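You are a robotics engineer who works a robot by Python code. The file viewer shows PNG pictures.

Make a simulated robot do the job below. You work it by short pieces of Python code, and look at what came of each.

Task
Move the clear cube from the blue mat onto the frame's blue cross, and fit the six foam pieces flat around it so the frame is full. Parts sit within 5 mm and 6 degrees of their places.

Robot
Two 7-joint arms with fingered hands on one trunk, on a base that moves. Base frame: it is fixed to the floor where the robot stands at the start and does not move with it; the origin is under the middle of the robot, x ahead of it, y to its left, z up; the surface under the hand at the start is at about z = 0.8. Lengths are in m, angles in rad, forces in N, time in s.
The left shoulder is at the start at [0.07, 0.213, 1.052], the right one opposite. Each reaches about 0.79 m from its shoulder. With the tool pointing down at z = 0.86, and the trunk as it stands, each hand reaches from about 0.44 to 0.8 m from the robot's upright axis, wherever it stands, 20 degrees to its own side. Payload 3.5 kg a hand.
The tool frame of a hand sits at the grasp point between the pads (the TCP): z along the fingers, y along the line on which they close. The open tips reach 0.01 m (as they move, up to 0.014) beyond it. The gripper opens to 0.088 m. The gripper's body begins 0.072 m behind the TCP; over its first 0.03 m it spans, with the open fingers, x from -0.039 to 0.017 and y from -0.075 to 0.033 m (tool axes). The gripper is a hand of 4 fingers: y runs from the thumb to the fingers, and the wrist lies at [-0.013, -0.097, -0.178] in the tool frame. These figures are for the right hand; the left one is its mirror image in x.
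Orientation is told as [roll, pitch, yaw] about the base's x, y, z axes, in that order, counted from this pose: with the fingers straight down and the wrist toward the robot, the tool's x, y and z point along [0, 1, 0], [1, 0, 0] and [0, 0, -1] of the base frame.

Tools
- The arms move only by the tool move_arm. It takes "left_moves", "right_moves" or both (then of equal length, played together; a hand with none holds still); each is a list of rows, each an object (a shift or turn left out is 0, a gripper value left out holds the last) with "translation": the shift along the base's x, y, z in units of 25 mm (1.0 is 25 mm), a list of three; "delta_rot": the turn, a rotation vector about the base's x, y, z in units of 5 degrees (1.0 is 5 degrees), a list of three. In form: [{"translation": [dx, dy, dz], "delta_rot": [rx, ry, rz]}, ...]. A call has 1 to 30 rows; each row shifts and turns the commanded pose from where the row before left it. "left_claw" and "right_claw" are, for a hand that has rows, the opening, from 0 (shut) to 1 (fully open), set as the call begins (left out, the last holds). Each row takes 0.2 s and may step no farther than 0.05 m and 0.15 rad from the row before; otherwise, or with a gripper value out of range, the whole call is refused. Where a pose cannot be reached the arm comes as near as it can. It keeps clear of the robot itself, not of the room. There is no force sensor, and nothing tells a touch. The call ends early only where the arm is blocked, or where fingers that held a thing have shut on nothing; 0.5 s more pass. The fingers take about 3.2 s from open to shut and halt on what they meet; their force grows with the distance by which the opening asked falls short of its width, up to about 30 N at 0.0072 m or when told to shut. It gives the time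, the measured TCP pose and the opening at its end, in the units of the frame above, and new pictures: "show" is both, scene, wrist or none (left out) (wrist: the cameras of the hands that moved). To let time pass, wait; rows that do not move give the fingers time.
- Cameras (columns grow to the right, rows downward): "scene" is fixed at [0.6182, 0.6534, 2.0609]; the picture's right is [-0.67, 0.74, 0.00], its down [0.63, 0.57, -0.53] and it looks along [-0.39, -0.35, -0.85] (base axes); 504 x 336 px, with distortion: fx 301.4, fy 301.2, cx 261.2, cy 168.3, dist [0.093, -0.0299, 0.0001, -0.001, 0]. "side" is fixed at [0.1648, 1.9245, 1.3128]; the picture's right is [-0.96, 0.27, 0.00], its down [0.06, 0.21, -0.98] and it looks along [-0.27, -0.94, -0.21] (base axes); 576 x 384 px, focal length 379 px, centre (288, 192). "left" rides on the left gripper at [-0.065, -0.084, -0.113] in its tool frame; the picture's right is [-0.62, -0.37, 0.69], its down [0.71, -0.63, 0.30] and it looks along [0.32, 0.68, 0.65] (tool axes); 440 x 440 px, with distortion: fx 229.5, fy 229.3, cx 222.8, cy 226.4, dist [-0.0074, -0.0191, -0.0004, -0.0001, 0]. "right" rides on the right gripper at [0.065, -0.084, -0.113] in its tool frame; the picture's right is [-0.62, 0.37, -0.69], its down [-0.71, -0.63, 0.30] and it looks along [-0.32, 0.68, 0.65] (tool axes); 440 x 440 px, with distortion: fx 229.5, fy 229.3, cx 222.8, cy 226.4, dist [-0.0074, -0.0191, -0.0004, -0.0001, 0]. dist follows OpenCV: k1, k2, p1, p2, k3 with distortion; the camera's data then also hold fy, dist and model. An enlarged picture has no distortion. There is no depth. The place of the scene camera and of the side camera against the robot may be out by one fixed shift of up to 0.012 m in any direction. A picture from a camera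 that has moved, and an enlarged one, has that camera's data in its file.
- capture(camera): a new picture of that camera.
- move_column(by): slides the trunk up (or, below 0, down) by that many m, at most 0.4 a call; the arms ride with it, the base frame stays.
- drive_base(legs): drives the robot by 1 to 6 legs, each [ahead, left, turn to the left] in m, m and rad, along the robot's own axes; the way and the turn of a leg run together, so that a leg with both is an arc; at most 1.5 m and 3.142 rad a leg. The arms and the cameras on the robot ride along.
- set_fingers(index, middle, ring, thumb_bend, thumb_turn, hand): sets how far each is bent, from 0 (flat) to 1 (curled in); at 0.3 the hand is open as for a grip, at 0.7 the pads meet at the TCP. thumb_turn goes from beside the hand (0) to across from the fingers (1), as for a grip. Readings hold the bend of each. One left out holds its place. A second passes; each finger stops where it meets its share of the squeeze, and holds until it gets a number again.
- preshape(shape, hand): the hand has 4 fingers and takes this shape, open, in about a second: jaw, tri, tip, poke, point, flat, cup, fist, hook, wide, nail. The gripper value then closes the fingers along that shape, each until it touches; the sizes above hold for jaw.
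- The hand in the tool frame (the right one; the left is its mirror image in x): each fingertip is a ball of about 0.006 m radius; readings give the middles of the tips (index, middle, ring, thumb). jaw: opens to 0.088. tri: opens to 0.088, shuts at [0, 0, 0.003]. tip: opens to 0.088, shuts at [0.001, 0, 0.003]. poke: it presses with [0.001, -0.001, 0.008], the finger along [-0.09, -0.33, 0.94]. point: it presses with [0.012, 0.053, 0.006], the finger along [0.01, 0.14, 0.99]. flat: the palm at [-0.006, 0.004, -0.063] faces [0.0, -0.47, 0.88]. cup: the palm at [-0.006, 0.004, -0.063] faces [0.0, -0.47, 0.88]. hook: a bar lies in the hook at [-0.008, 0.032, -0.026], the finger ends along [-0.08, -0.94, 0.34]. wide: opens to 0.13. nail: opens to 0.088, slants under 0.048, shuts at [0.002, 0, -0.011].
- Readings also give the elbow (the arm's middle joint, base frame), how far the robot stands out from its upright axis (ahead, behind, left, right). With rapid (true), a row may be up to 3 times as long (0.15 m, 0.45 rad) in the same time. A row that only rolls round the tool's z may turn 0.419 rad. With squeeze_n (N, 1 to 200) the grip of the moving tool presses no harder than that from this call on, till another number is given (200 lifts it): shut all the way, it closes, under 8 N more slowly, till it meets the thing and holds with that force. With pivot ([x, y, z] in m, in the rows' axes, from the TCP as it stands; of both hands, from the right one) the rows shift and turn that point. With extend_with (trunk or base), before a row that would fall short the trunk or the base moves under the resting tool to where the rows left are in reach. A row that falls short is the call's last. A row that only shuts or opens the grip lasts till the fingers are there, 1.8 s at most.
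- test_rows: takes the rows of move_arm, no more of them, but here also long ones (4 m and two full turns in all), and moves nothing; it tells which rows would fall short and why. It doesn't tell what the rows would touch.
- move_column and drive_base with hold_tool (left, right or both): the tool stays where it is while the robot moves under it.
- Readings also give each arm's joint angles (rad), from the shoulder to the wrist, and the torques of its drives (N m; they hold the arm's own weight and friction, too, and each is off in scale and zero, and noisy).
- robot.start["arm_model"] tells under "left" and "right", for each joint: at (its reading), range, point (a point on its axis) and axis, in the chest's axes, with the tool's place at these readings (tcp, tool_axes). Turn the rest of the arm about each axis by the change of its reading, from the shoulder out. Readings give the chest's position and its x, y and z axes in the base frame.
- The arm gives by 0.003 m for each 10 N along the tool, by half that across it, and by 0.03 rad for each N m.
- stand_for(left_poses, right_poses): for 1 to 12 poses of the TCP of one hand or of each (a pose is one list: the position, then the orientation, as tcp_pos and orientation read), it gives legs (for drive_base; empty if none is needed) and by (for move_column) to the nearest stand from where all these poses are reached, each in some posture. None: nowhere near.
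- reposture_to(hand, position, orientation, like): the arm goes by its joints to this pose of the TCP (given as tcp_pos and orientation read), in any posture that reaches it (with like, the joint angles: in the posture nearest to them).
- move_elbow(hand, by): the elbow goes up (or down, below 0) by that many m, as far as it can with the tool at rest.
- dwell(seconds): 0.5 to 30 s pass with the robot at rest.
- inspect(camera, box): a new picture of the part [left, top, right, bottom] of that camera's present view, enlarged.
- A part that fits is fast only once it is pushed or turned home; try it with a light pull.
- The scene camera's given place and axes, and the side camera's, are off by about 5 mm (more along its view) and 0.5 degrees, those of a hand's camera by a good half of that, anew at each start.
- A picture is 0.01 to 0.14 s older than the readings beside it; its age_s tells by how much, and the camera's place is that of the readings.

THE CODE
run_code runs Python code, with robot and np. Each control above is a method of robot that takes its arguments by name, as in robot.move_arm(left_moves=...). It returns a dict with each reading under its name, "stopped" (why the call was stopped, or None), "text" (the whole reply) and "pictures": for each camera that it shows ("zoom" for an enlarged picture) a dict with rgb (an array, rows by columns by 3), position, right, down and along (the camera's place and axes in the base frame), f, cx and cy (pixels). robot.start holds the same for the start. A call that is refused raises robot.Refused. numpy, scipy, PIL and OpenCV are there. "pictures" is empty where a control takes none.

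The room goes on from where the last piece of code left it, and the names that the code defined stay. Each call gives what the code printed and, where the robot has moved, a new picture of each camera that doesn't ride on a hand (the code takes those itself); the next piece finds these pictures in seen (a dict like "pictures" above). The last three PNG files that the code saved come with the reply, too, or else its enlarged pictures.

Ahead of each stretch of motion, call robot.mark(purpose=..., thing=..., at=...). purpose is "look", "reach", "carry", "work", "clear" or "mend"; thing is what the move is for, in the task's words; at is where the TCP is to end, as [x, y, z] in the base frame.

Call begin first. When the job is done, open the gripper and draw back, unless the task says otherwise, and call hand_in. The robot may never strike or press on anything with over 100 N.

Request:
begin()

```text
The code runs in /workdir/runs/start0.
t: 0.0
left_tcp_pos: [0.4276, 0.1928, 1.0274]
left_orientation: [-0.001, -0.001, 0.0]
left_gripper_width: 0.0878
left_shape: jaw
left_bend: [0.3, 0.3, 0.3, 0.3, 0.97]
left_fingertips: [[-0.0049, 0.0497, 0.002], [0.0084, 0.05, 0.0029], [0.0227, 0.0498, -0.0008], [-0.0001, -0.0499, 0.0007]]
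left_joint angles: [2.925, 0.674, 0.798, 2.243, 1.023, -0.25, -0.145]
left_joint torques: [8.95, -4.07, 4.65, -5.77, -0.11, 0.33, 0.02]
left_elbow: [0.1425, 0.3819, 1.2853]
right_tcp_pos: [0.531, -0.1819, 1.0588]
right_orientation: [0.001, 0.002, -0.001]
right_gripper_width: 0.0876
right_shape: jaw
right_bend: [0.3, 0.3, 0.3, 0.3, 0.97]
right_fingertips: [[0.0058, 0.0486, 0.0023], [-0.0092, 0.0503, 0.0029], [-0.0229, 0.0501, 0.0001], [0.0008, -0.0505, 0.001]]
right_joint angles: [2.943, 0.075, 0.159, 1.817, 0.19, -0.482, -0.04]
right_joint torques: [11.23, -0.83, 0.99, -5.06, -0.03, 0.53, 0.04]
right_elbow: [0.1543, -0.232, 1.335]
trunk travel left (down, up): [-0.615, 0.225]
robot x, y, heading: [-0.0004, -0.0009, -0.001]
stands out: [0.595, 0.265, 0.456, 0.282]
chest position: [0.0024, 0.0001, 1.0519]
chest axes: [[1.0, 0.0, -0.0023], [0.0, 1.0, -0.0004], [0.0023, 0.0004, 1.0]]
at 0 s; pictures: scene, side
```

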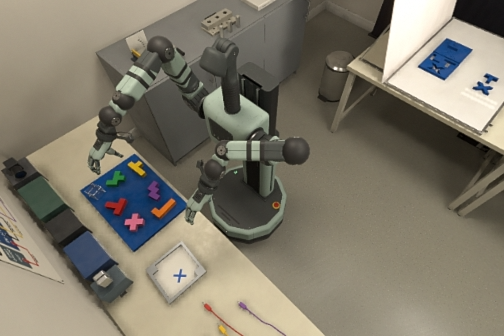

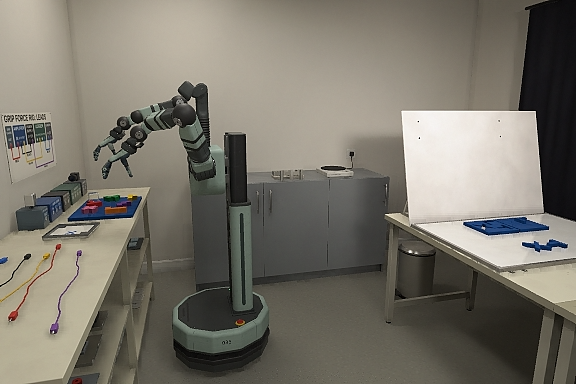

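```python
from PIL import Image
import cv2
def save(p,name):
    Image.fromarray(p['rgb'].astype(np.uint8)).save(name)
print(robot.start.keys())
r1=robot.inspect(camera='scene',box=[70,145,196,255]); 
r2=robot.inspect(camera='scene',box=[135,230,219,314]);
for r in (r1,r2):
    z=r['pictures']['zoom']; print({k:(v if k!='rgb' else v.shape) for k,v in z.items()})
save(r1['pictures']['zoom'],'mat.png'); save(r2['pictures']['zoom'],'frame.png')
print(r1['text'])
print(robot.start['arm_model'])
```

```text
dict_keys(['stopped', 'text', 't', 'left_tcp_pos', 'left_orientation', 'left_gripper_width', 'left_shape', 'left_bend', 'left_fingertips', 'left_joint angles', 'left_joint torques', 'left_elbow', 'right_tcp_pos', 'right_orientation', 'right_gripper_width', 'right_shape', 'right_bend', 'right_fingertips', 'right_joint angles', 'right_joint torques', 'right_elbow', 'trunk travel left (down, up)', 'robot x, y, heading', 'stands out', 'chest position', 'chest axes', 'pictures', 'arm_model'])
{'position': array([0.6182, 0.6534, 2.0609]), 'right': array([-0.6694,  0.7429,  0.    ]), 'down': array([ 0.6298,  0.5675, -0.5303]), 'along': array([-0.394 , -0.355 , -0.8478]), 'f': 918.4, 'cx': 632.1, 'cy': 70.5, 'age_s': 0.029, 'rgb': (332, 504, 3)}
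{'position': array([0.6182, 0.6534, 2.0609]), 'right': array([-0.6694,  0.7429,  0.    ]), 'down': array([ 0.6298,  0.5675, -0.5303]), 'along': array([-0.394 , -0.355 , -0.8478]), 'f': 1216.1, 'cx': 584.9, 'cy': -244.4, 'age_s': 0.029, 'rgb': (332, 504, 3)}
3.05 times; it has an f, cx and cy of its own
{'left': {'at': [2.9257, 0.67335, 0.79744, 2.24257, 1.02329, -0.25011, -0.14504], 'range': [[-1.15192, 2.96706], [-0.40143, 2.56563], [-2.56563, 2.56563], [0.03491, 2.51327], [-1.46608, 1.46608], [-2.00713, 2.00713], [-3.00197, 3.00197]], 'point': [[0.0676, 0.1449, 0.0004], [0.0676, 0.2124, 0.0004], [0.0822, 0.2676, 0.0681], [0.1389, 0.3802, 0.2343], [0.2686, 0.2012, 0.2013], [0.3251, 0.2038, 0.1562], [0.3584, 0.2039, 0.1124]], 'axis': [[0.0, -1.0, -0.0004], [-0.9773, -0.0001, 0.2119], [-0.1657, -0.6232, -0.7643], [0.607, 0.5464, -0.5771], [0.6134, 0.1396, 0.7773], [0.1154, -0.9895, 0.0867], [-0.6051, -0.0009, 0.7961]], 'slides': [False, False, False, False, False, False, False], 'tcp': [0.4228, 0.1914, -0.0212], 'tool_axes': [[-0.0004, 1.0, 0.0008], [1.0, 0.0004, 0.0042], [0.0042, 0.0008, -1.0]]}, 'right': {'at': [2.94297, 0.07575, 0.15882, 1.81741, 0.19076, -0.48136, -0.03962], 'range': [[-1.15192, 2.96706], [-0.40143, 2.56563], [-2.56563, 2.56563], [0.03491, 2.51327], [-1.46608, 1.46608], [-2.00713, 2.00713], [-3.00197, 3.00197]], 'point': [[0.0676, -0.1459, 0.0003], [0.0676, -0.2133, 0.0002], [0.0848, -0.2201, 0.0868], [0.153, -0.2313, 0.2836], [0.3634, -0.1943, 0.218], [0.4288, -0.1956, 0.1872], [0.4621, -0.1956, 0.1434]], 'axis': [[0.0, -1.0, -0.0004], [0.9808, 0.0001, -0.195], [0.1944, -0.0762, 0.978], [-0.1405, 0.9845, 0.1046], [-0.4254, 0.0354, -0.9043], [-0.0315, -0.9992, -0.0243], [0.6046, 0.0003, -0.7965]], 'slides': [False, False, False, False, False, False, False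], 'tcp': [0.5263, -0.1829, 0.0097], 'tool_axes': [[-0.0001, 1.0, 0.0003], [1.0, 0.0001, 0.0035], [0.0035, 0.0003, -1.0]]}}
at 0 s; pictures: mat.png, frame.png
```

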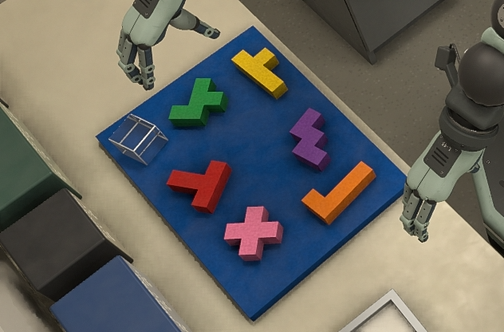

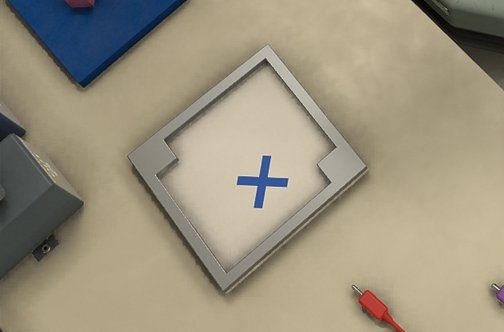

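```python
L0=robot.capture(camera='left')['pictures']['left']; R0=robot.capture(camera='right')['pictures']['right']
for z in (L0,R0): print({k:(v if k!='rgb' else v.shape) for k,v in z.items()})
save(L0,'L0.png'); save(R0,'R0.png')
s=robot.inspect(camera='side',box=[30,180,160,256])['pictures']['zoom']; save(s,'side.png')
print({k:(v if k!='rgb' else v.shape) for k,v in s.items()})
```

```text
{'position': array([0.3426, 0.1257, 1.1416]), 'right': array([-0.3677, -0.6201, -0.693 ]), 'down': array([-0.6308,  0.7138, -0.3041]), 'along': array([ 0.6832,  0.3254, -0.6537]), 'f': 229.5, 'cx': 222.8, 'cy': 226.4, 'fy': 229.3, 'dist': array([-0.0074, -0.0191, -0.0004, -0.0001,  0.    ]), 'model': 'radial', 'age_s': 0.022, 'rgb': (440, 440, 3)}
{'position': array([ 0.4468, -0.1169,  1.1708]), 'right': array([ 0.3686, -0.6189,  0.6935]), 'down': array([-0.6281, -0.7158, -0.3049]), 'along': array([ 0.6852, -0.3233, -0.6526]), 'f': 229.5, 'cx': 222.8, 'cy': 226.4, 'fy': 229.3, 'dist': array([-0.0074, -0.0191, -0.0004, -0.0001,  0.    ]), 'model': 'radial', 'age_s': 0.043, 'rgb': (440, 440, 3)}
{'position': array([0.1648, 1.9245, 1.3128]), 'right': array([-0.962,  0.273,  0.   ]), 'down': array([ 0.0583,  0.2056, -0.9769]), 'along': array([-0.2667, -0.9398, -0.2137]), 'f': 1677.3, 'cx': 1143.1, 'cy': 76.8, 'age_s': 0.019, 'rgb': (384, 576, 3)}
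at 0 s; pictures: L0.png, R0.png, side.png
```

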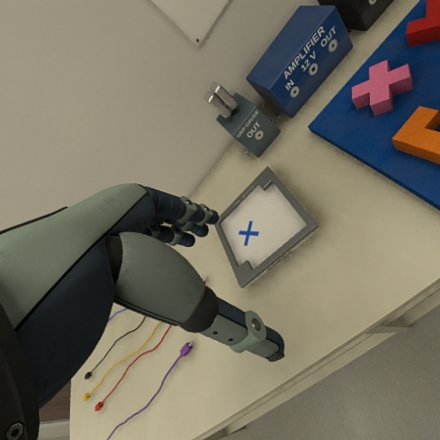

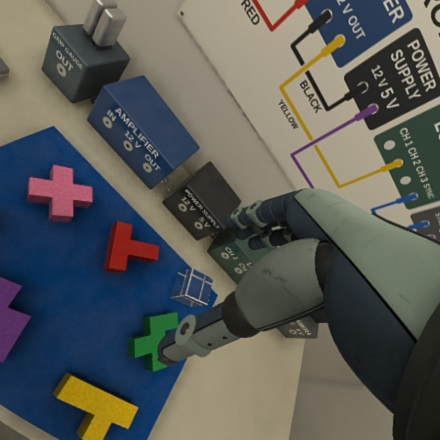

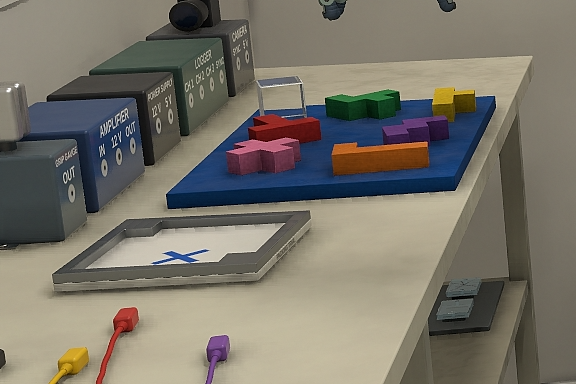

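```python
def proj(p,P):
    P=np.asarray(P,float); d=P-p['position']
    x=d@p['right']; y=d@p['down']; z=d@p['along']
    x=x/z;y=y/z
    if 'dist' in p:
        k1,k2,p1,p2,k3=p['dist']; r2=x*x+y*y; rad=1+k1*r2+k2*r2**2+k3*r2**3
        x,y=x*rad+2*p1*x*y+p2*(r2+2*x*x), y*rad+p1*(r2+2*y*y)+2*p2*x*y
    return np.stack([p['f']*x+p['cx'],p.get('fy',p['f'])*y+p['cy']],-1)
def ray(p,uv):
    uv=np.asarray(uv,float)
    x=(uv[...,0]-p['cx'])/p['f']; y=(uv[...,1]-p['cy'])/p.get('fy',p['f'])
    if 'dist' in p:
        k1,k2,p1,p2,k3=p['dist']; x0,y0=x.copy(),y.copy()
        for _ in range(20):
            r2=x*x+y*y; rad=1+k1*r2+k2*r2**2+k3*r2**3
            x=(x0-(2*p1*x*y+p2*(r2+2*x*x)))/rad; y=(y0-(p1*(r2+2*y*y)+2*p2*x*y))/rad
    d=x[...,None]*p['right']+y[...,None]*p['down']+p['along']
    return d/np.linalg.norm(d,axis=-1,keepdims=True)
def onz(p,uv,z):
    d=ray(p,uv); t=(z-p['position'][2])/d[...,2]
    return p['position']+t[...,None]*d
def tri(obs):
    A=np.zeros((3,3));b=np.zeros(3)
    for p,uv in obs:
        d=ray(p,np.array(uv,float)); M=np.eye(3)-np.outer(d,d); A+=M; b+=M@p['position']
    X=np.linalg.solve(A,b)
    return X,[np.round(proj(p,X)-np.array(uv),1) for p,uv in obs]
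def ortho(ps,x0,x1,y0,y1,z,res=0.0005):
    # picture: up = +x, left = +y
    xs=np.arange(x1,x0,-res); ys=np.arange(y1,y0,-res)
    X,Y=np.meshgrid(xs,ys,indexing='ij'); P=np.stack([X,Y,np.full_like(X,z)],-1)
    if isinstance(ps,dict): ps=[ps]
    acc=np.zeros(X.shape+(3,)); W=np.zeros(X.shape)
    for p in ps:
        uv=proj(p,P).astype(np.float32); h,w=p['rgb'].shape[:2]
        im=cv2.remap(p['rgb'].astype(np.float32),uv[...,0]-0.5,uv[...,1]-0.5,cv2.INTER_CUBIC)
        wt=np.clip(np.minimum(np.minimum(uv[...,0]-2,w-2-uv[...,0]),np.minimum(uv[...,1]-2,h-2-uv[...,1])),0,20)
        wt=wt*(((P-p['position'])@p['along'])>0)
        acc+=im*wt[...,None]; W+=wt
    return np.clip(acc/np.maximum(W,1e-6)[...,None],0,255).astype(np.uint8)
def grid(im,x1,y1,res,step=0.05):
    im=im.copy(); h,w=im.shape[:2]
    for k in range(int(np.floor(x1/step)),int(np.ceil((x1-h*res)/step))-1,-1):
        r=int(round((x1-k*step)/res)); cv2.line(im,(0,r),(10,r),(255,255,255),1); cv2.putText(im,'%.2f'%(k*step),(12,r+4),0,0.4,(255,255,255),1)
    for k in range(int(np.floor(y1/step)),int(np.ceil((y1-w*res)/step))-1,-1):
        c=int(round((y1-k*step)/res)); cv2.line(im,(c,0),(c,10),(255,255,255),1); cv2.putText(im,'%.2f'%(k*step),(c-15,22),0,0.4,(255,255,255),1)
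    return im
def zoom(cam,box): return robot.inspect(camera=cam,box=[int(b) for b in box])['pictures']['zoom']
SM=[zoom('scene',[l,t,l+84,t+56]) for l in (72,115) for t in (148,176,204)]
SF=[zoom('scene',[135,t,219,t+56]) for t in (236,254)]
om=ortho(SM,0.33,0.75,-0.25,0.17,0.835,0.0005)
of=ortho(SF,0.44,0.70,0.13,0.39,0.815,0.0003)
Image.fromarray(grid(om,0.75,0.17,0.0005)).save('om.png'); Image.fromarray(grid(of,0.70,0.39,0.0003)).save('of.png')
```

```text
at 0 s; pictures: om.png, of.png
```

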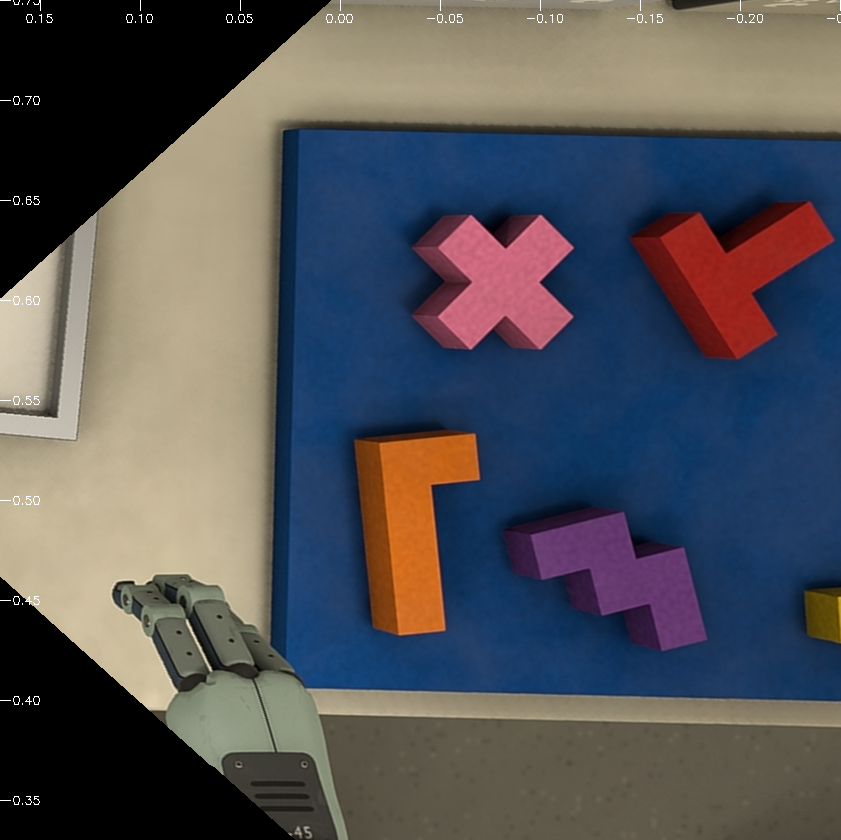

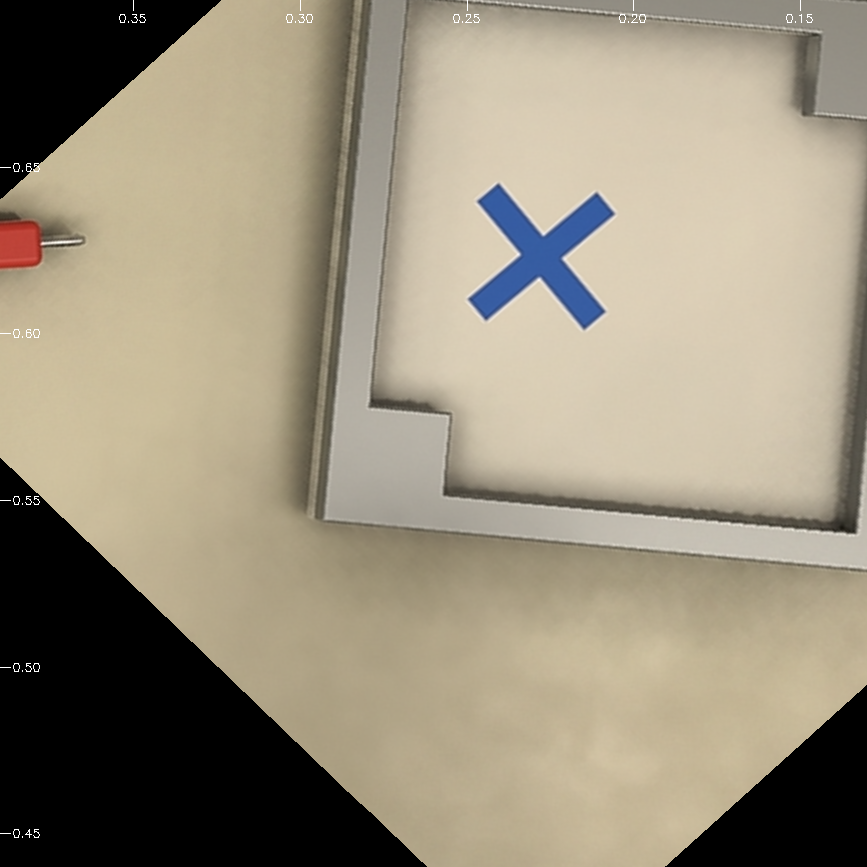

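```python
om=ortho(SM,0.38,0.72,-0.42,0.06,0.835,0.0005)
of=ortho(SF,0.50,0.74,0.09,0.33,0.815,0.0003)
Image.fromarray(grid(om,0.72,0.06,0.0005)).save('om.png'); Image.fromarray(grid(of,0.74,0.33,0.0003)).save('of.png')
```

```text
at 0 s; pictures: om.png, of.png
```

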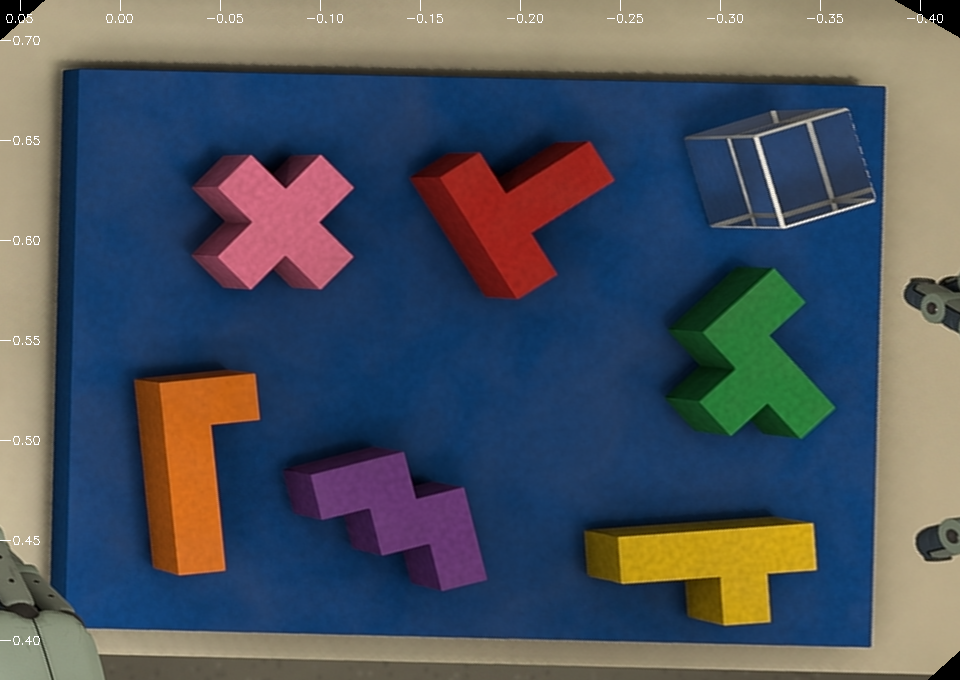

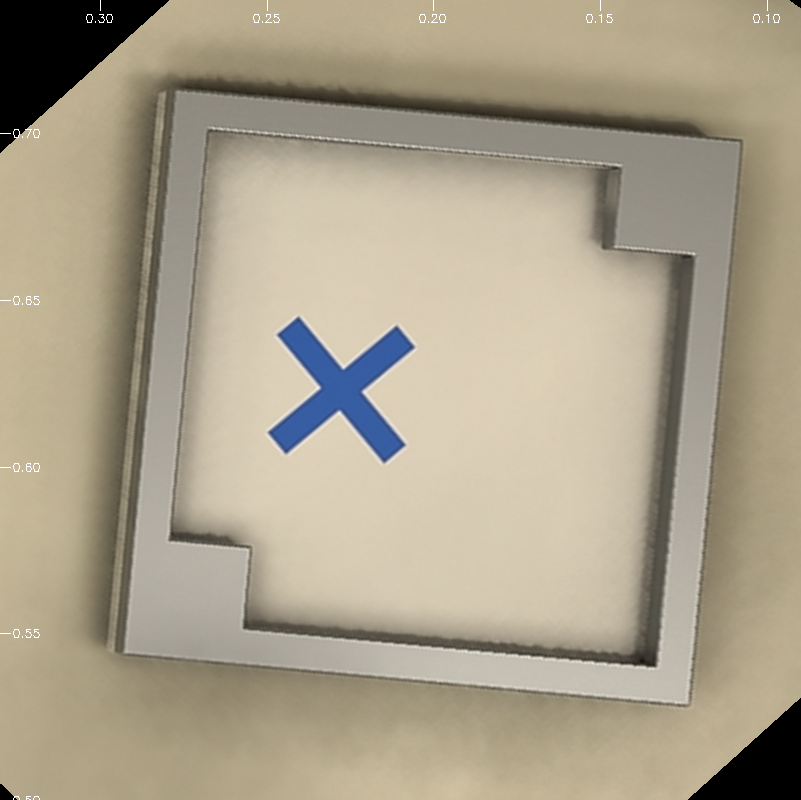

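```python
PC={'L':[(0,0),(0,1),(1,0),(2,0),(3,0)],'W':[(0,0),(0,1),(1,1),(1,2),(2,2)],'Y':[(0,0),(0,1),(0,2),(0,3),(1,2)],
    'F':[(0,1),(0,2),(1,1),(2,1),(1,0)],'X':[(0,1),(1,0),(1,1),(1,2),(2,1)],'T':[(0,0),(1,0),(2,0),(1,1),(1,2)]}
free={(r,c) for r in range(6) for c in range(6)}-{(0,5),(5,0),(2,1),(2,2),(3,1),(3,2)}
def rots(cs,flip=False):
    out={}
    for fl in ([0,1] if flip else [0]):
        c2=[(r,-c) for r,c in cs] if fl else cs
        for k in range(4):
            m=min(c2); key=tuple(sorted((r-m[0],c-m[1]) for r,c in c2))
            out.setdefault(key,(k,fl))
            c2=[(-c,r) for r,c in c2]  # ccw seen from above
    return out
def solve(fr,left,acc,res,flip):
    if not left: res.append(dict(acc)); return
    m=min(fr)
    for n in left:
        for key,k in rots(PC[n],flip).items():
            cs={(r+m[0],c+m[1]) for r,c in key}
            if cs<=fr: solve(fr-cs,[l for l in left if l!=n],acc+[(n,(k,cs))],res,flip)
res=[];solve(free,list(PC),[],res,True)
for s_ in res:
    g=[['.']*6 for _ in range(6)]
    for n,(k,cs) in s_.items():
        for r,c in cs:g[r][c]=n
    print('\n'.join(' '.join(r) for r in g),{n:v[0] for n,v in s_.items()},'\n')
LF=zoom('left',[205,160,330,295]); save(LF,'LF.png')
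LM=zoom('left',[300,0,440,200]); save(LM,'LM.png')
RC=zoom('right',[150,245,230,325]); save(RC,'RC.png')
```

```text
T Y Y Y Y .
T T T Y F F
T . . F F L
W . . X F L
W W X X X L
. W W X L L {'T': (0, 0), 'Y': (0, 0), 'F': (0, 0), 'L': (2, 0), 'W': (2, 0), 'X': (0, 0)}
at 0 s; pictures: LF.png, LM.png, RC.png
```

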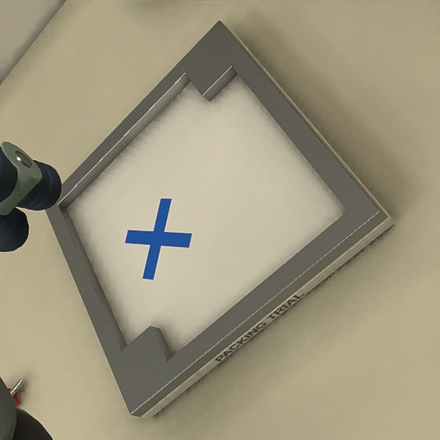

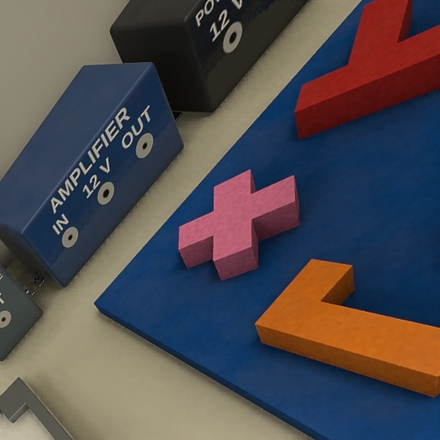

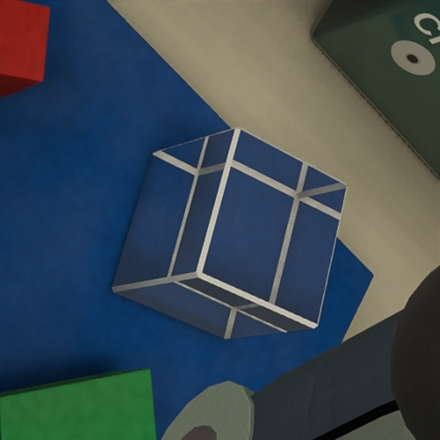

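```python
import time
def mosaic(cam,box,k=4):
    W,H={'scene':(504,336),'side':(576,384),'left':(440,440),'right':(440,440)}[cam]
    f0={'scene':301.4,'side':379,'left':229.5,'right':229.5}[cam]
    l,t,r,b=[int(round(v)) for v in box]; l=max(l,0);t=max(t,0);r=min(r,W);b=min(b,H)
    tw,th=int(W/k),int(H/k)
    def starts(a,b_,w,M):
        if b_-a<=w-4: return [int(np.clip((a+b_-w)//2,0,M-w))]
        a=max(a-2,0); b_=min(b_+2,M)
        n=int(np.ceil((b_-a-w)/(w-6)))+1
        return [int(np.clip(round(v),0,M-w)) for v in np.linspace(a,b_-w,max(n,1))]
    tiles=[zoom(cam,[x,y,x+tw,y+th]) for x in starts(l,r,tw,W) for y in starts(t,b,th,H)]
    f=f0*k
    x0=min(-p['cx']/p['f'] for p in tiles); x1=max((p['rgb'].shape[1]-p['cx'])/p['f'] for p in tiles)
    y0=min(-p['cy']/p['f'] for p in tiles); y1=max((p['rgb'].shape[0]-p['cy'])/p['f'] for p in tiles)
    w=int((x1-x0)*f);h=int((y1-y0)*f); cx=-x0*f; cy=-y0*f
    U,V=np.meshgrid(np.arange(w)+0.5,np.arange(h)+0.5)
    acc=np.zeros((h,w,3),np.float32); Wt=np.zeros((h,w),np.float32)
    for p in tiles:
        u=((U-cx)/f*p['f']+p['cx']).astype(np.float32); v=((V-cy)/f*p['f']+p['cy']).astype(np.float32)
        hh,ww=p['rgb'].shape[:2]
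        wt=np.clip(np.minimum(np.minimum(u-2,ww-2-u),np.minimum(v-2,hh-2-v)),0,10)
        acc+=cv2.remap(p['rgb'].astype(np.float32),u-0.5,v-0.5,cv2.INTER_CUBIC)*wt[...,None]; Wt+=wt
    q={k_:np.array(tiles[0][k_],float) for k_ in ('position','right','down','along')}
    Rm=np.stack([q['right'],q['down'],q['along']],1); u_,_,vt=np.linalg.svd(Rm); Rm=u_@vt
    q.update(right=Rm[:,0],down=Rm[:,1],along=Rm[:,2],f=f,cx=cx,cy=cy,cam=cam,rgb=np.clip(acc/np.maximum(Wt,1e-6)[...,None],0,255).astype(np.uint8),valid=Wt>0)
    return q
t0=time.time()
VS0=mosaic('scene',[75,150,215,310],6); print(time.time()-t0)
VD0=mosaic('side',[38,188,146,244],6)
VL0=mosaic('left',[205,0,440,295],4)
VR0=mosaic('right',[0,115,235,440],4); print(time.time()-t0)
for v in (VS0,VD0,VL0,VR0): print(v['rgb'].shape)
save(VD0,'a.png');save(VL0,'b.png');save(VR0,'c.png')
```

```text
3.5257058143615723
15.279103994369507
(966, 853, 3)
(384, 672, 3)
(1350, 1102, 3)
(1461, 1083, 3)
at 0 s; pictures: a.png, b.png, c.png
```

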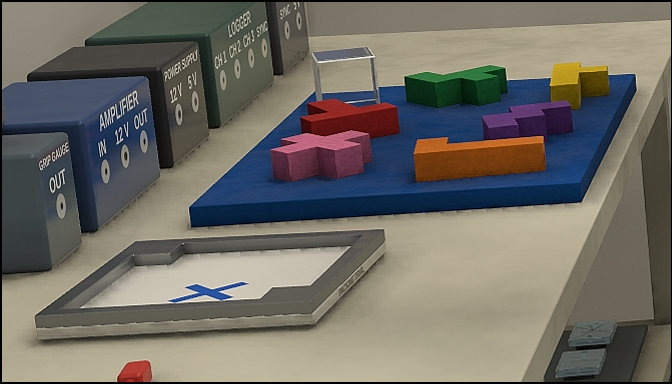

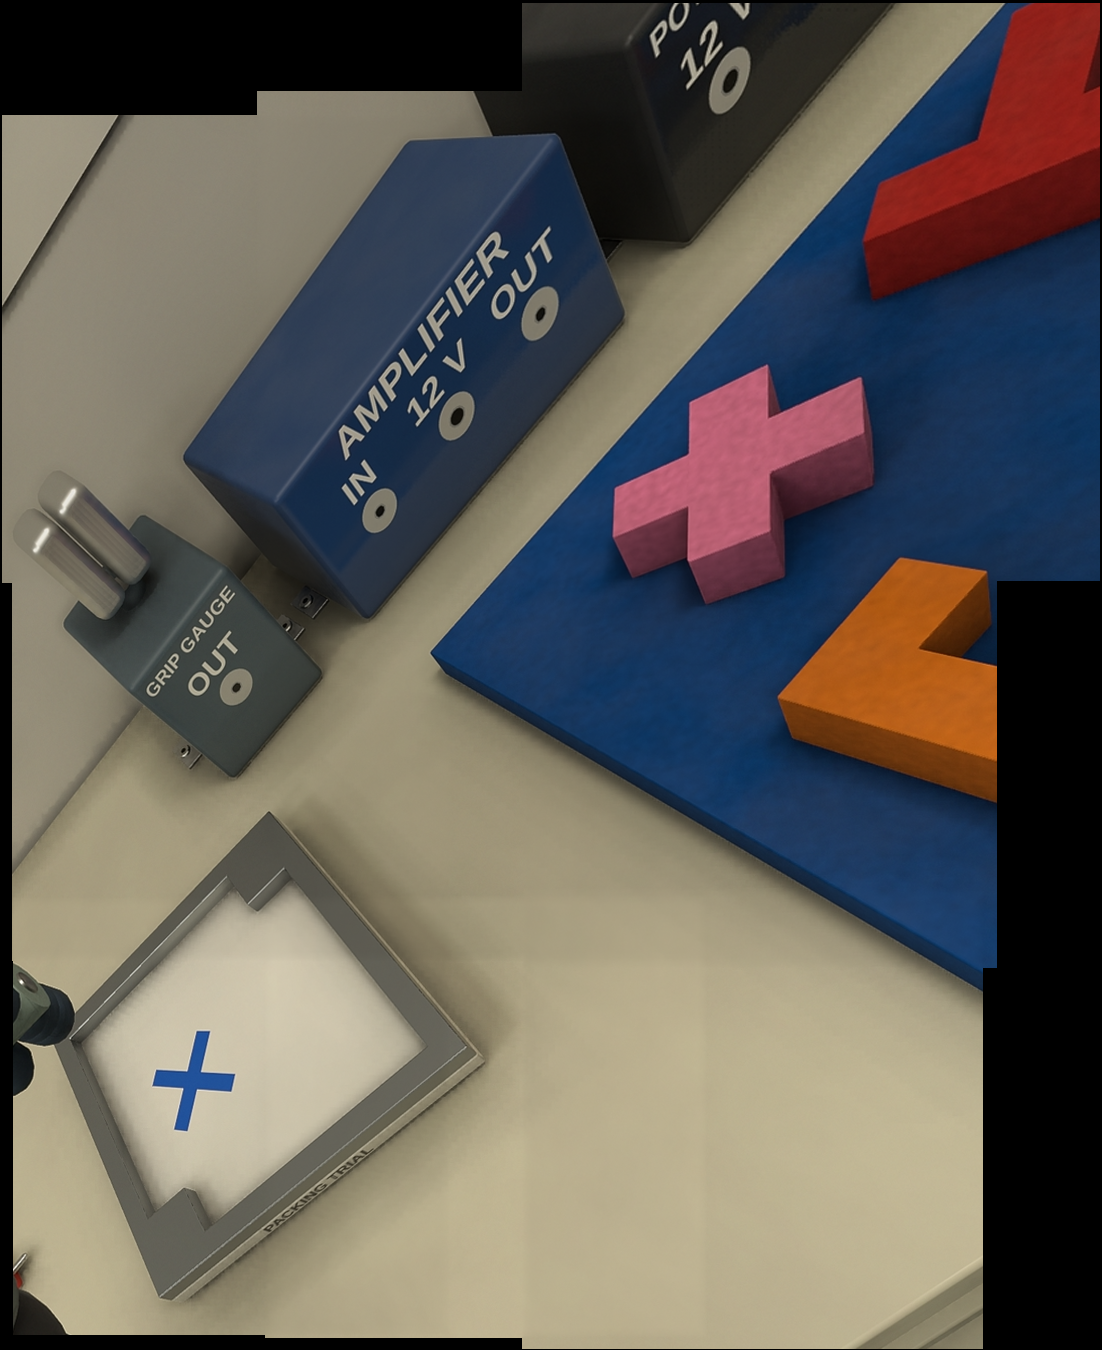

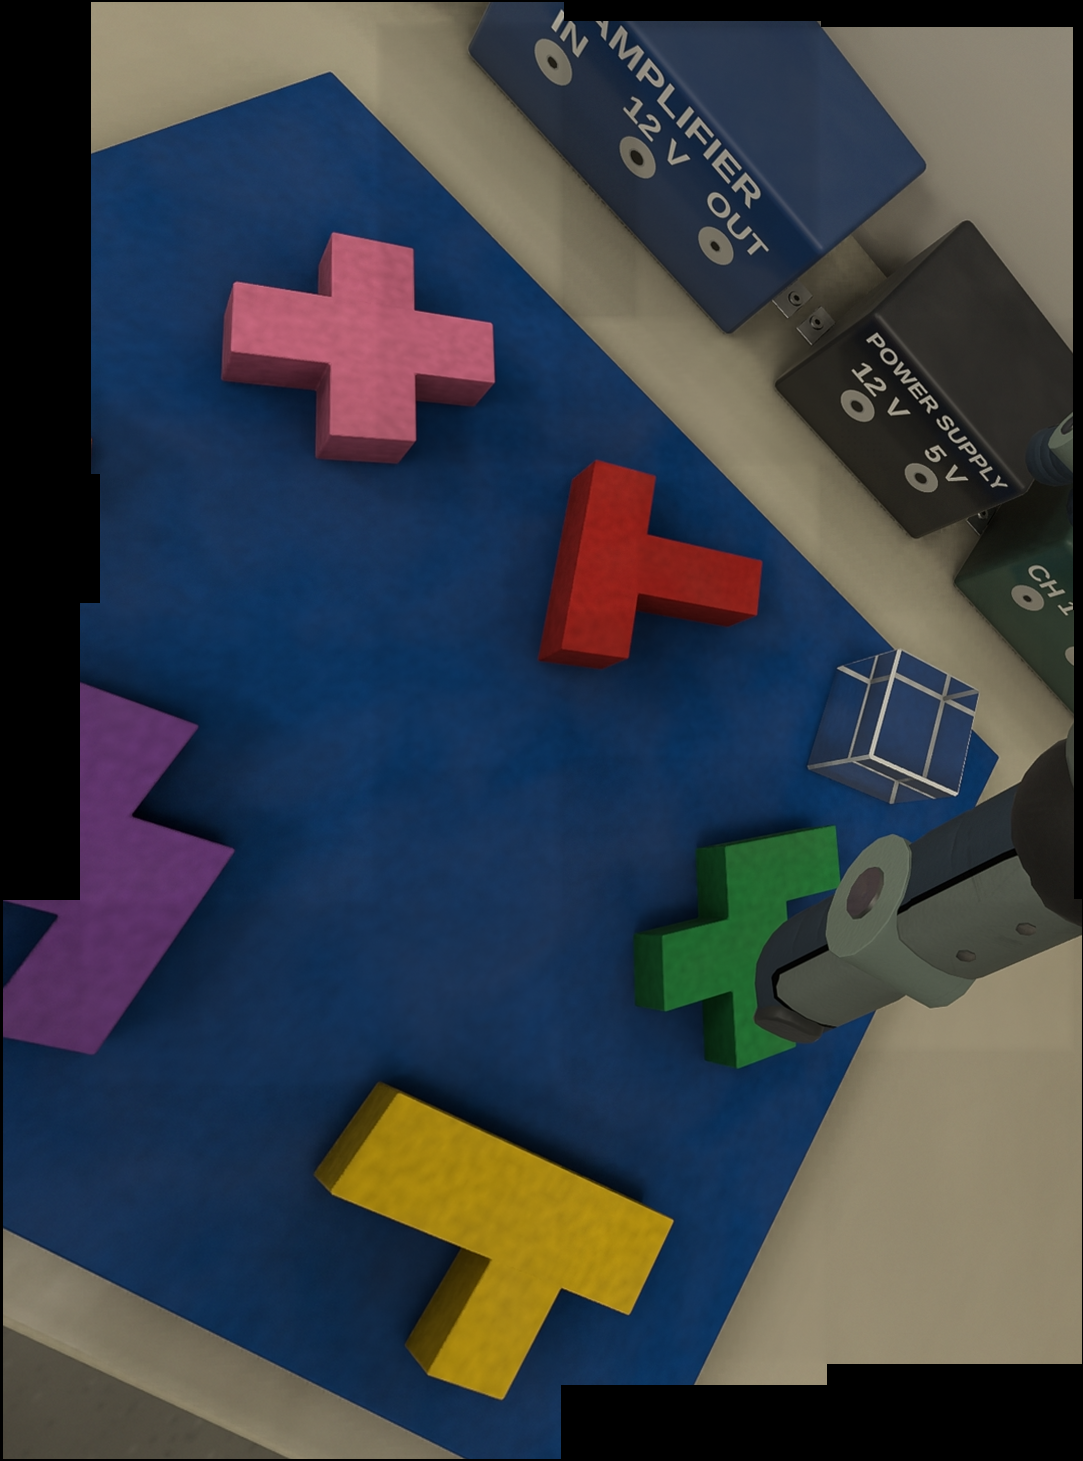

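```python
from scipy.spatial.transform import Rotation as Rot
from scipy.optimize import least_squares
from scipy.ndimage import map_coordinates, gaussian_filter1d
CELLS={n:sorted(v[1]) for n,v in res[0].items()}; CELLS['C']=[(2,1),(2,2),(3,1),(3,2)]
REF={n:np.mean(np.array(c)+0.5,0) for n,c in CELLS.items()}
def outline(cells):
    S=set(cells); E={}
    for r,c in S:
        if (r-1,c) not in S: E[(r,c)]=(r,c+1)
        if (r,c+1) not in S: E[(r,c+1)]=(r+1,c+1)
        if (r+1,c) not in S: E[(r+1,c+1)]=(r+1,c)
        if (r,c-1) not in S: E[(r+1,c)]=(r,c)
    p=min(E); V=[p]
    while E[V[-1]]!=p: V.append(E[V[-1]])
    V=np.array(V,float); out=[];ins=[]
    for i in range(len(V)):
        d0=V[i]-V[i-1]; d1=V[(i+1)%len(V)]-V[i]
        if np.allclose(d0,d1): continue
        out.append(V[i]); ins.append(np.array([d0[1],-d0[0]])+np.array([d1[1],-d1[0]]))
    return np.array(out),np.array(ins)
OUT={n:outline(c) for n,c in CELLS.items()}
OUT['in']=outline([(r,c) for r in range(6) for c in range(6) if (r,c) not in ((0,5),(5,0))])
TH={};PRI={}
def par(n,v,s): TH[n]=float(v); PRI[n]=(float(v),s)
par('p',0.025,0.002);par('g',0.0007,0.002);par('h',0.025,0.005);par('gC',0.0007,0.002);par('hC',0.048,0.005)
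par('zt',0.8,0.02);par('zm',0.815,0.02);par('zf',0.806,0.02);par('zw',0.815,0.02);par('gi',-0.0003,0.002);par('fo',0.086,0.005)
par('mx',0.14,0.01);par('my',0.2,0.01);par('cl',0.025,0.005);par('cw',0.004,0.002)
for c,(a,b) in {'scene':(0.009,0.009),'side':(0.009,0.009),'left':(0.003,0.005),'right':(0.003,0.005)}.items():
    for i in range(6): par(f'{c}{i}',0,a if i<3 else b)
def poly(n,T):
    if n=='in': V,I=OUT[n]; return -((V-3)*T['p']+I*T['gi'])
    V,I=OUT[n]; return -((V-REF[n])*T['p']+I*(T['gC'] if n=='C' else T['g']))
def ring(P,z): 
    A=np.c_[P,np.full(len(P),z)]; return np.stack([A,np.roll(A,-1,0)],1)
def verts(P,z0,z1): return np.stack([np.c_[P,np.full(len(P),z0)],np.c_[P,np.full(len(P),z1)]],1)
SQ=np.array([[1,1],[1,-1],[-1,-1],[-1,1.]])
def edges(kind,T):
    if kind=='mat':
        P=SQ*[T['mx'],T['my']]; return np.concatenate([ring(P,T['zm']),ring(P,T['zt'])])
    if kind=='frame':
        l,w=T['cl'],T['cw']; X=np.array([[l,w],[l,-w],[w,-w],[w,-l],[-w,-l],[-w,-w],[-l,-w],[-l,w],[-w,w],[-w,l],[w,l],[w,w]])
        s=np.sqrt(.5); X=X@np.array([[s,s],[-s,s]])+[0,T['p']]
        return np.concatenate([ring(poly('in',T),T['zw']),ring(poly('in',T),T['zf']),ring(SQ*T['fo'],T['zw']),ring(X,T['zf'])])
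    P=poly(kind,T); h=T['hC'] if kind=='C' else T['h']
    return np.concatenate([ring(P,h),ring(P,0),verts(P,0,h)])
def prisms(kind,T):
    if kind=='mat': return [(SQ*[T['mx'],T['my']],T['zt'],T['zm'],None)]
    if kind=='frame': return [(SQ*T['fo'],T['zf'],T['zw'],poly('in',T))]
    return [(poly(kind,T),0,T['hC'] if kind=='C' else T['h'],None)]
def Rz(a): c,s=np.cos(a),np.sin(a); return np.array([[c,-s,0],[s,c,0],[0,0,1.]])
def rv(v): return cv2.Rodrigues(np.array(v,float))[0]
R0T=np.array([[0,1,0],[1,0,0],[0,0,-1.]]).T
def toolR(o): return Rot.from_euler('xyz',o).as_matrix()@R0T
def ori(R): return Rot.from_matrix(R@R0T.T).as_euler('xyz')
INST={}; STOPS={}
def inst(name,kind,x,y,yaw,z):
    INST[name]=dict(kind=kind,z=z); par(name+'x',x,0.05);par(name+'y',y,0.05);par(name+'a',yaw,0.5)
def stop(name,rd):
    for h in ('left','right'):
        STOPS[name,h]=(toolR(rd[h+'_orientation']),np.array(rd[h+'_tcp_pos'],float))
        for i in range(6): par(f'{name}{h}n{i}',0,0.0004 if i<3 else 0.0015)
def toolpose(st,h,T):
    R,t=STOPS[st,h]; n=[T[f'{st}{h}n{i}'] for i in range(6)]
    return rv(n[3:])@R,t+n[:3]
def ipose(name,T,st=None):
    I=INST[name]
    if 'hand' in I:
        R,t=toolpose(st,I['hand'],T); n=[T[f'{name}{i}'] for i in range(6)]
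        return R@I['R']@rv(n[3:]),t+R@(I['t']+n[:3])
    return Rz(T[name+'a']),np.array([T[name+'x'],T[name+'y'],T[I['z']] if I['z'] else 0])
def campose(v,T):
    c=v['cam']; R=np.stack([v['right'],v['down'],v['along']],1); n=[T[f'{c}{i}'] for i in range(6)]
    t=v['position']+R@n[:3]; R=R@rv(n[3:])
    if c in('left','right'):
        Ra,ta=STOPS[v['st'],c]; Rb,tb=toolpose(v['st'],c,T); D=Rb@Ra.T; t=tb+D@(t-ta); R=D@R
    return R,t
def cor(v,T=None):
    R,t=campose(v,T or TH); q=dict(v); q.update(position=t,right=R[:,0],down=R[:,1],along=R[:,2]); return q
def px2(u,v_): return 0.72-v_*0.0005,0.06-u*0.0005
d=np.radians
inst('X0','X',*px2(286,222),d(45),'zm');inst('T0','T',*px2(524,213),d(31),'zm');inst('L0','L',*px2(201,459),d(185),'zm')
inst('W0','W',*px2(404,517),d(194),'zm');inst('Y0','Y',*px2(723,563),d(3.5),'zm');inst('F0','F',*px2(763,363),d(42),'zm')
inst('C0','C',0.635,-0.33,d(15),'zm')
inst('frame','frame',0.74-397*.0003,0.33-432*.0003,d(-5),None);inst('mat','mat',*px2(475,358),d(-1.2),None)
stop('s0',robot.start)
VIEWS=[]
for v in (VS0,VD0,VL0,VR0): v['st']='s0'; v['inst']=list(INST); VIEWS.append(v)
from matplotlib.path import Path
```

```text
Traceback (most recent call last):
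  File "code7", line 89, in <module>
    from matplotlib.path import Path
ModuleNotFoundError: No module named 'matplotlib'
at 0 s; pictures: none, as the robot has not moved
```

```python
def inpoly(P,Q):
    x=Q[...,0];y=Q[...,1]; ins=np.zeros(x.shape,bool)
    for (x0,y0),(x1,y1) in zip(P,np.roll(P,-1,0)):
        if abs(y1-y0)<1e-12: continue
        ins^=((y0>y)!=(y1>y))&(x<(x1-x0)*(y-y0)/(y1-y0)+x0)
    return ins
def visible(v,Pw,T,cam_t):
    D=cam_t-Pw; D/=np.linalg.norm(D,axis=1,keepdims=True)
    s=np.r_[np.arange(0.0003,0.003,0.0004),np.arange(0.003,0.06,0.001),np.arange(0.06,0.25 if v['cam']=='side' else 0.12,0.002)]
    Q=Pw[:,None]+s[None,:,None]*D[:,None]; vis=np.ones(len(Pw),bool)
    for n in v['inst']:
        R,t=ipose(n,T,v['st']); Ql=(Q-t)@R
        for P,z0,z1,hole in prisms(INST[n]['kind'],T):
            m=(Ql[...,2]>z0+1e-5)&(Ql[...,2]<z1-1e-5)&(np.abs(Ql[...,:2]).max(-1)<np.abs(P).max()+1e-4)
            if not m.any(): continue
            q=Ql[m]; i=inpoly(P,q)
            if hole is not None: i&=~inpoly(hole,q)
            m[m]=i; vis&=~m.any(1)
    return vis
def samples(v,n,T,step=6):
    c=cor(v,T); R,t=ipose(n,T,v['st']); E=edges(INST[n]['kind'],T)@R.T+t
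    ei=[];ss=[]
    for i,e in enumerate(E):
        if ((e-c['position'])@c['along']).min()<0.03: continue
        uv=proj(c,e); Lp=np.linalg.norm(uv[1]-uv[0])
        if Lp<12: continue
        k=int(np.clip((Lp-8)/step,1,40)); m=max(5/Lp,0.04)
        s=np.linspace(m,1-m,k) if k>1 else np.array([0.5]); ei+=[i]*k; ss+=list(s)
    if not ei: return None
    ei=np.array(ei);ss=np.array(ss); Pw=E[ei,0]+ss[:,None]*(E[ei,1]-E[ei,0])
    uv=proj(c,Pw); h,w=v['rgb'].shape[:2]
    ok=(uv[:,0]>8)&(uv[:,0]<w-8)&(uv[:,1]>8)&(uv[:,1]<h-8)
    if 'ok' not in v: v['ok']=cv2.erode(v['valid'].astype(np.uint8),np.ones((15,15),np.uint8))>0
    ok[ok]=v['ok'][uv[ok,1].astype(int),uv[ok,0].astype(int)]
    if not ok.any(): return None
    ok[ok]=visible(v,Pw[ok],T,c['position'])
    if not ok.any(): return None
    ei,ss,uv,Pw=ei[ok],ss[ok],uv[ok],Pw[ok]
    tg=proj(c,E[ei,1])-proj(c,E[ei,0]); tg/=np.linalg.norm(tg,axis=1,keepdims=True)
    return ei,ss,uv,tg,Pw
def overlay(v,name,names=None,crop=None,scale=1,meas=False):
    im=v['rgb'].copy()
    if scale!=1: im=cv2.resize(im,None,fx=scale,fy=scale,interpolation=cv2.INTER_CUBIC if scale>1 else cv2.INTER_AREA)
    for n in names or v['inst']:
        s=samples(v,n,TH)
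        if s is None: continue
        for u in s[2]: cv2.circle(im,(int((u[0]*scale-.5)*16),int((u[1]*scale-.5)*16)),14,(0,255,255),-1,cv2.LINE_AA,4)
        if meas and n in v.get('m',{}):
            for u in v['m'][n][2]: cv2.circle(im,(int((u[0]*scale-.5)*16),int((u[1]*scale-.5)*16)),14,(255,0,255),-1,cv2.LINE_AA,4)
    if crop: im=im[int(crop[1]*scale):int(crop[3]*scale),int(crop[0]*scale):int(crop[2]*scale)]
    Image.fromarray(im).save(name)
overlay(VD0,'a.png',scale=1.5);overlay(VL0,'b.png',scale=0.7);overlay(VR0,'c.png',scale=0.7)
```

```text
at 0 s; pictures: a.png, b.png, c.png
```

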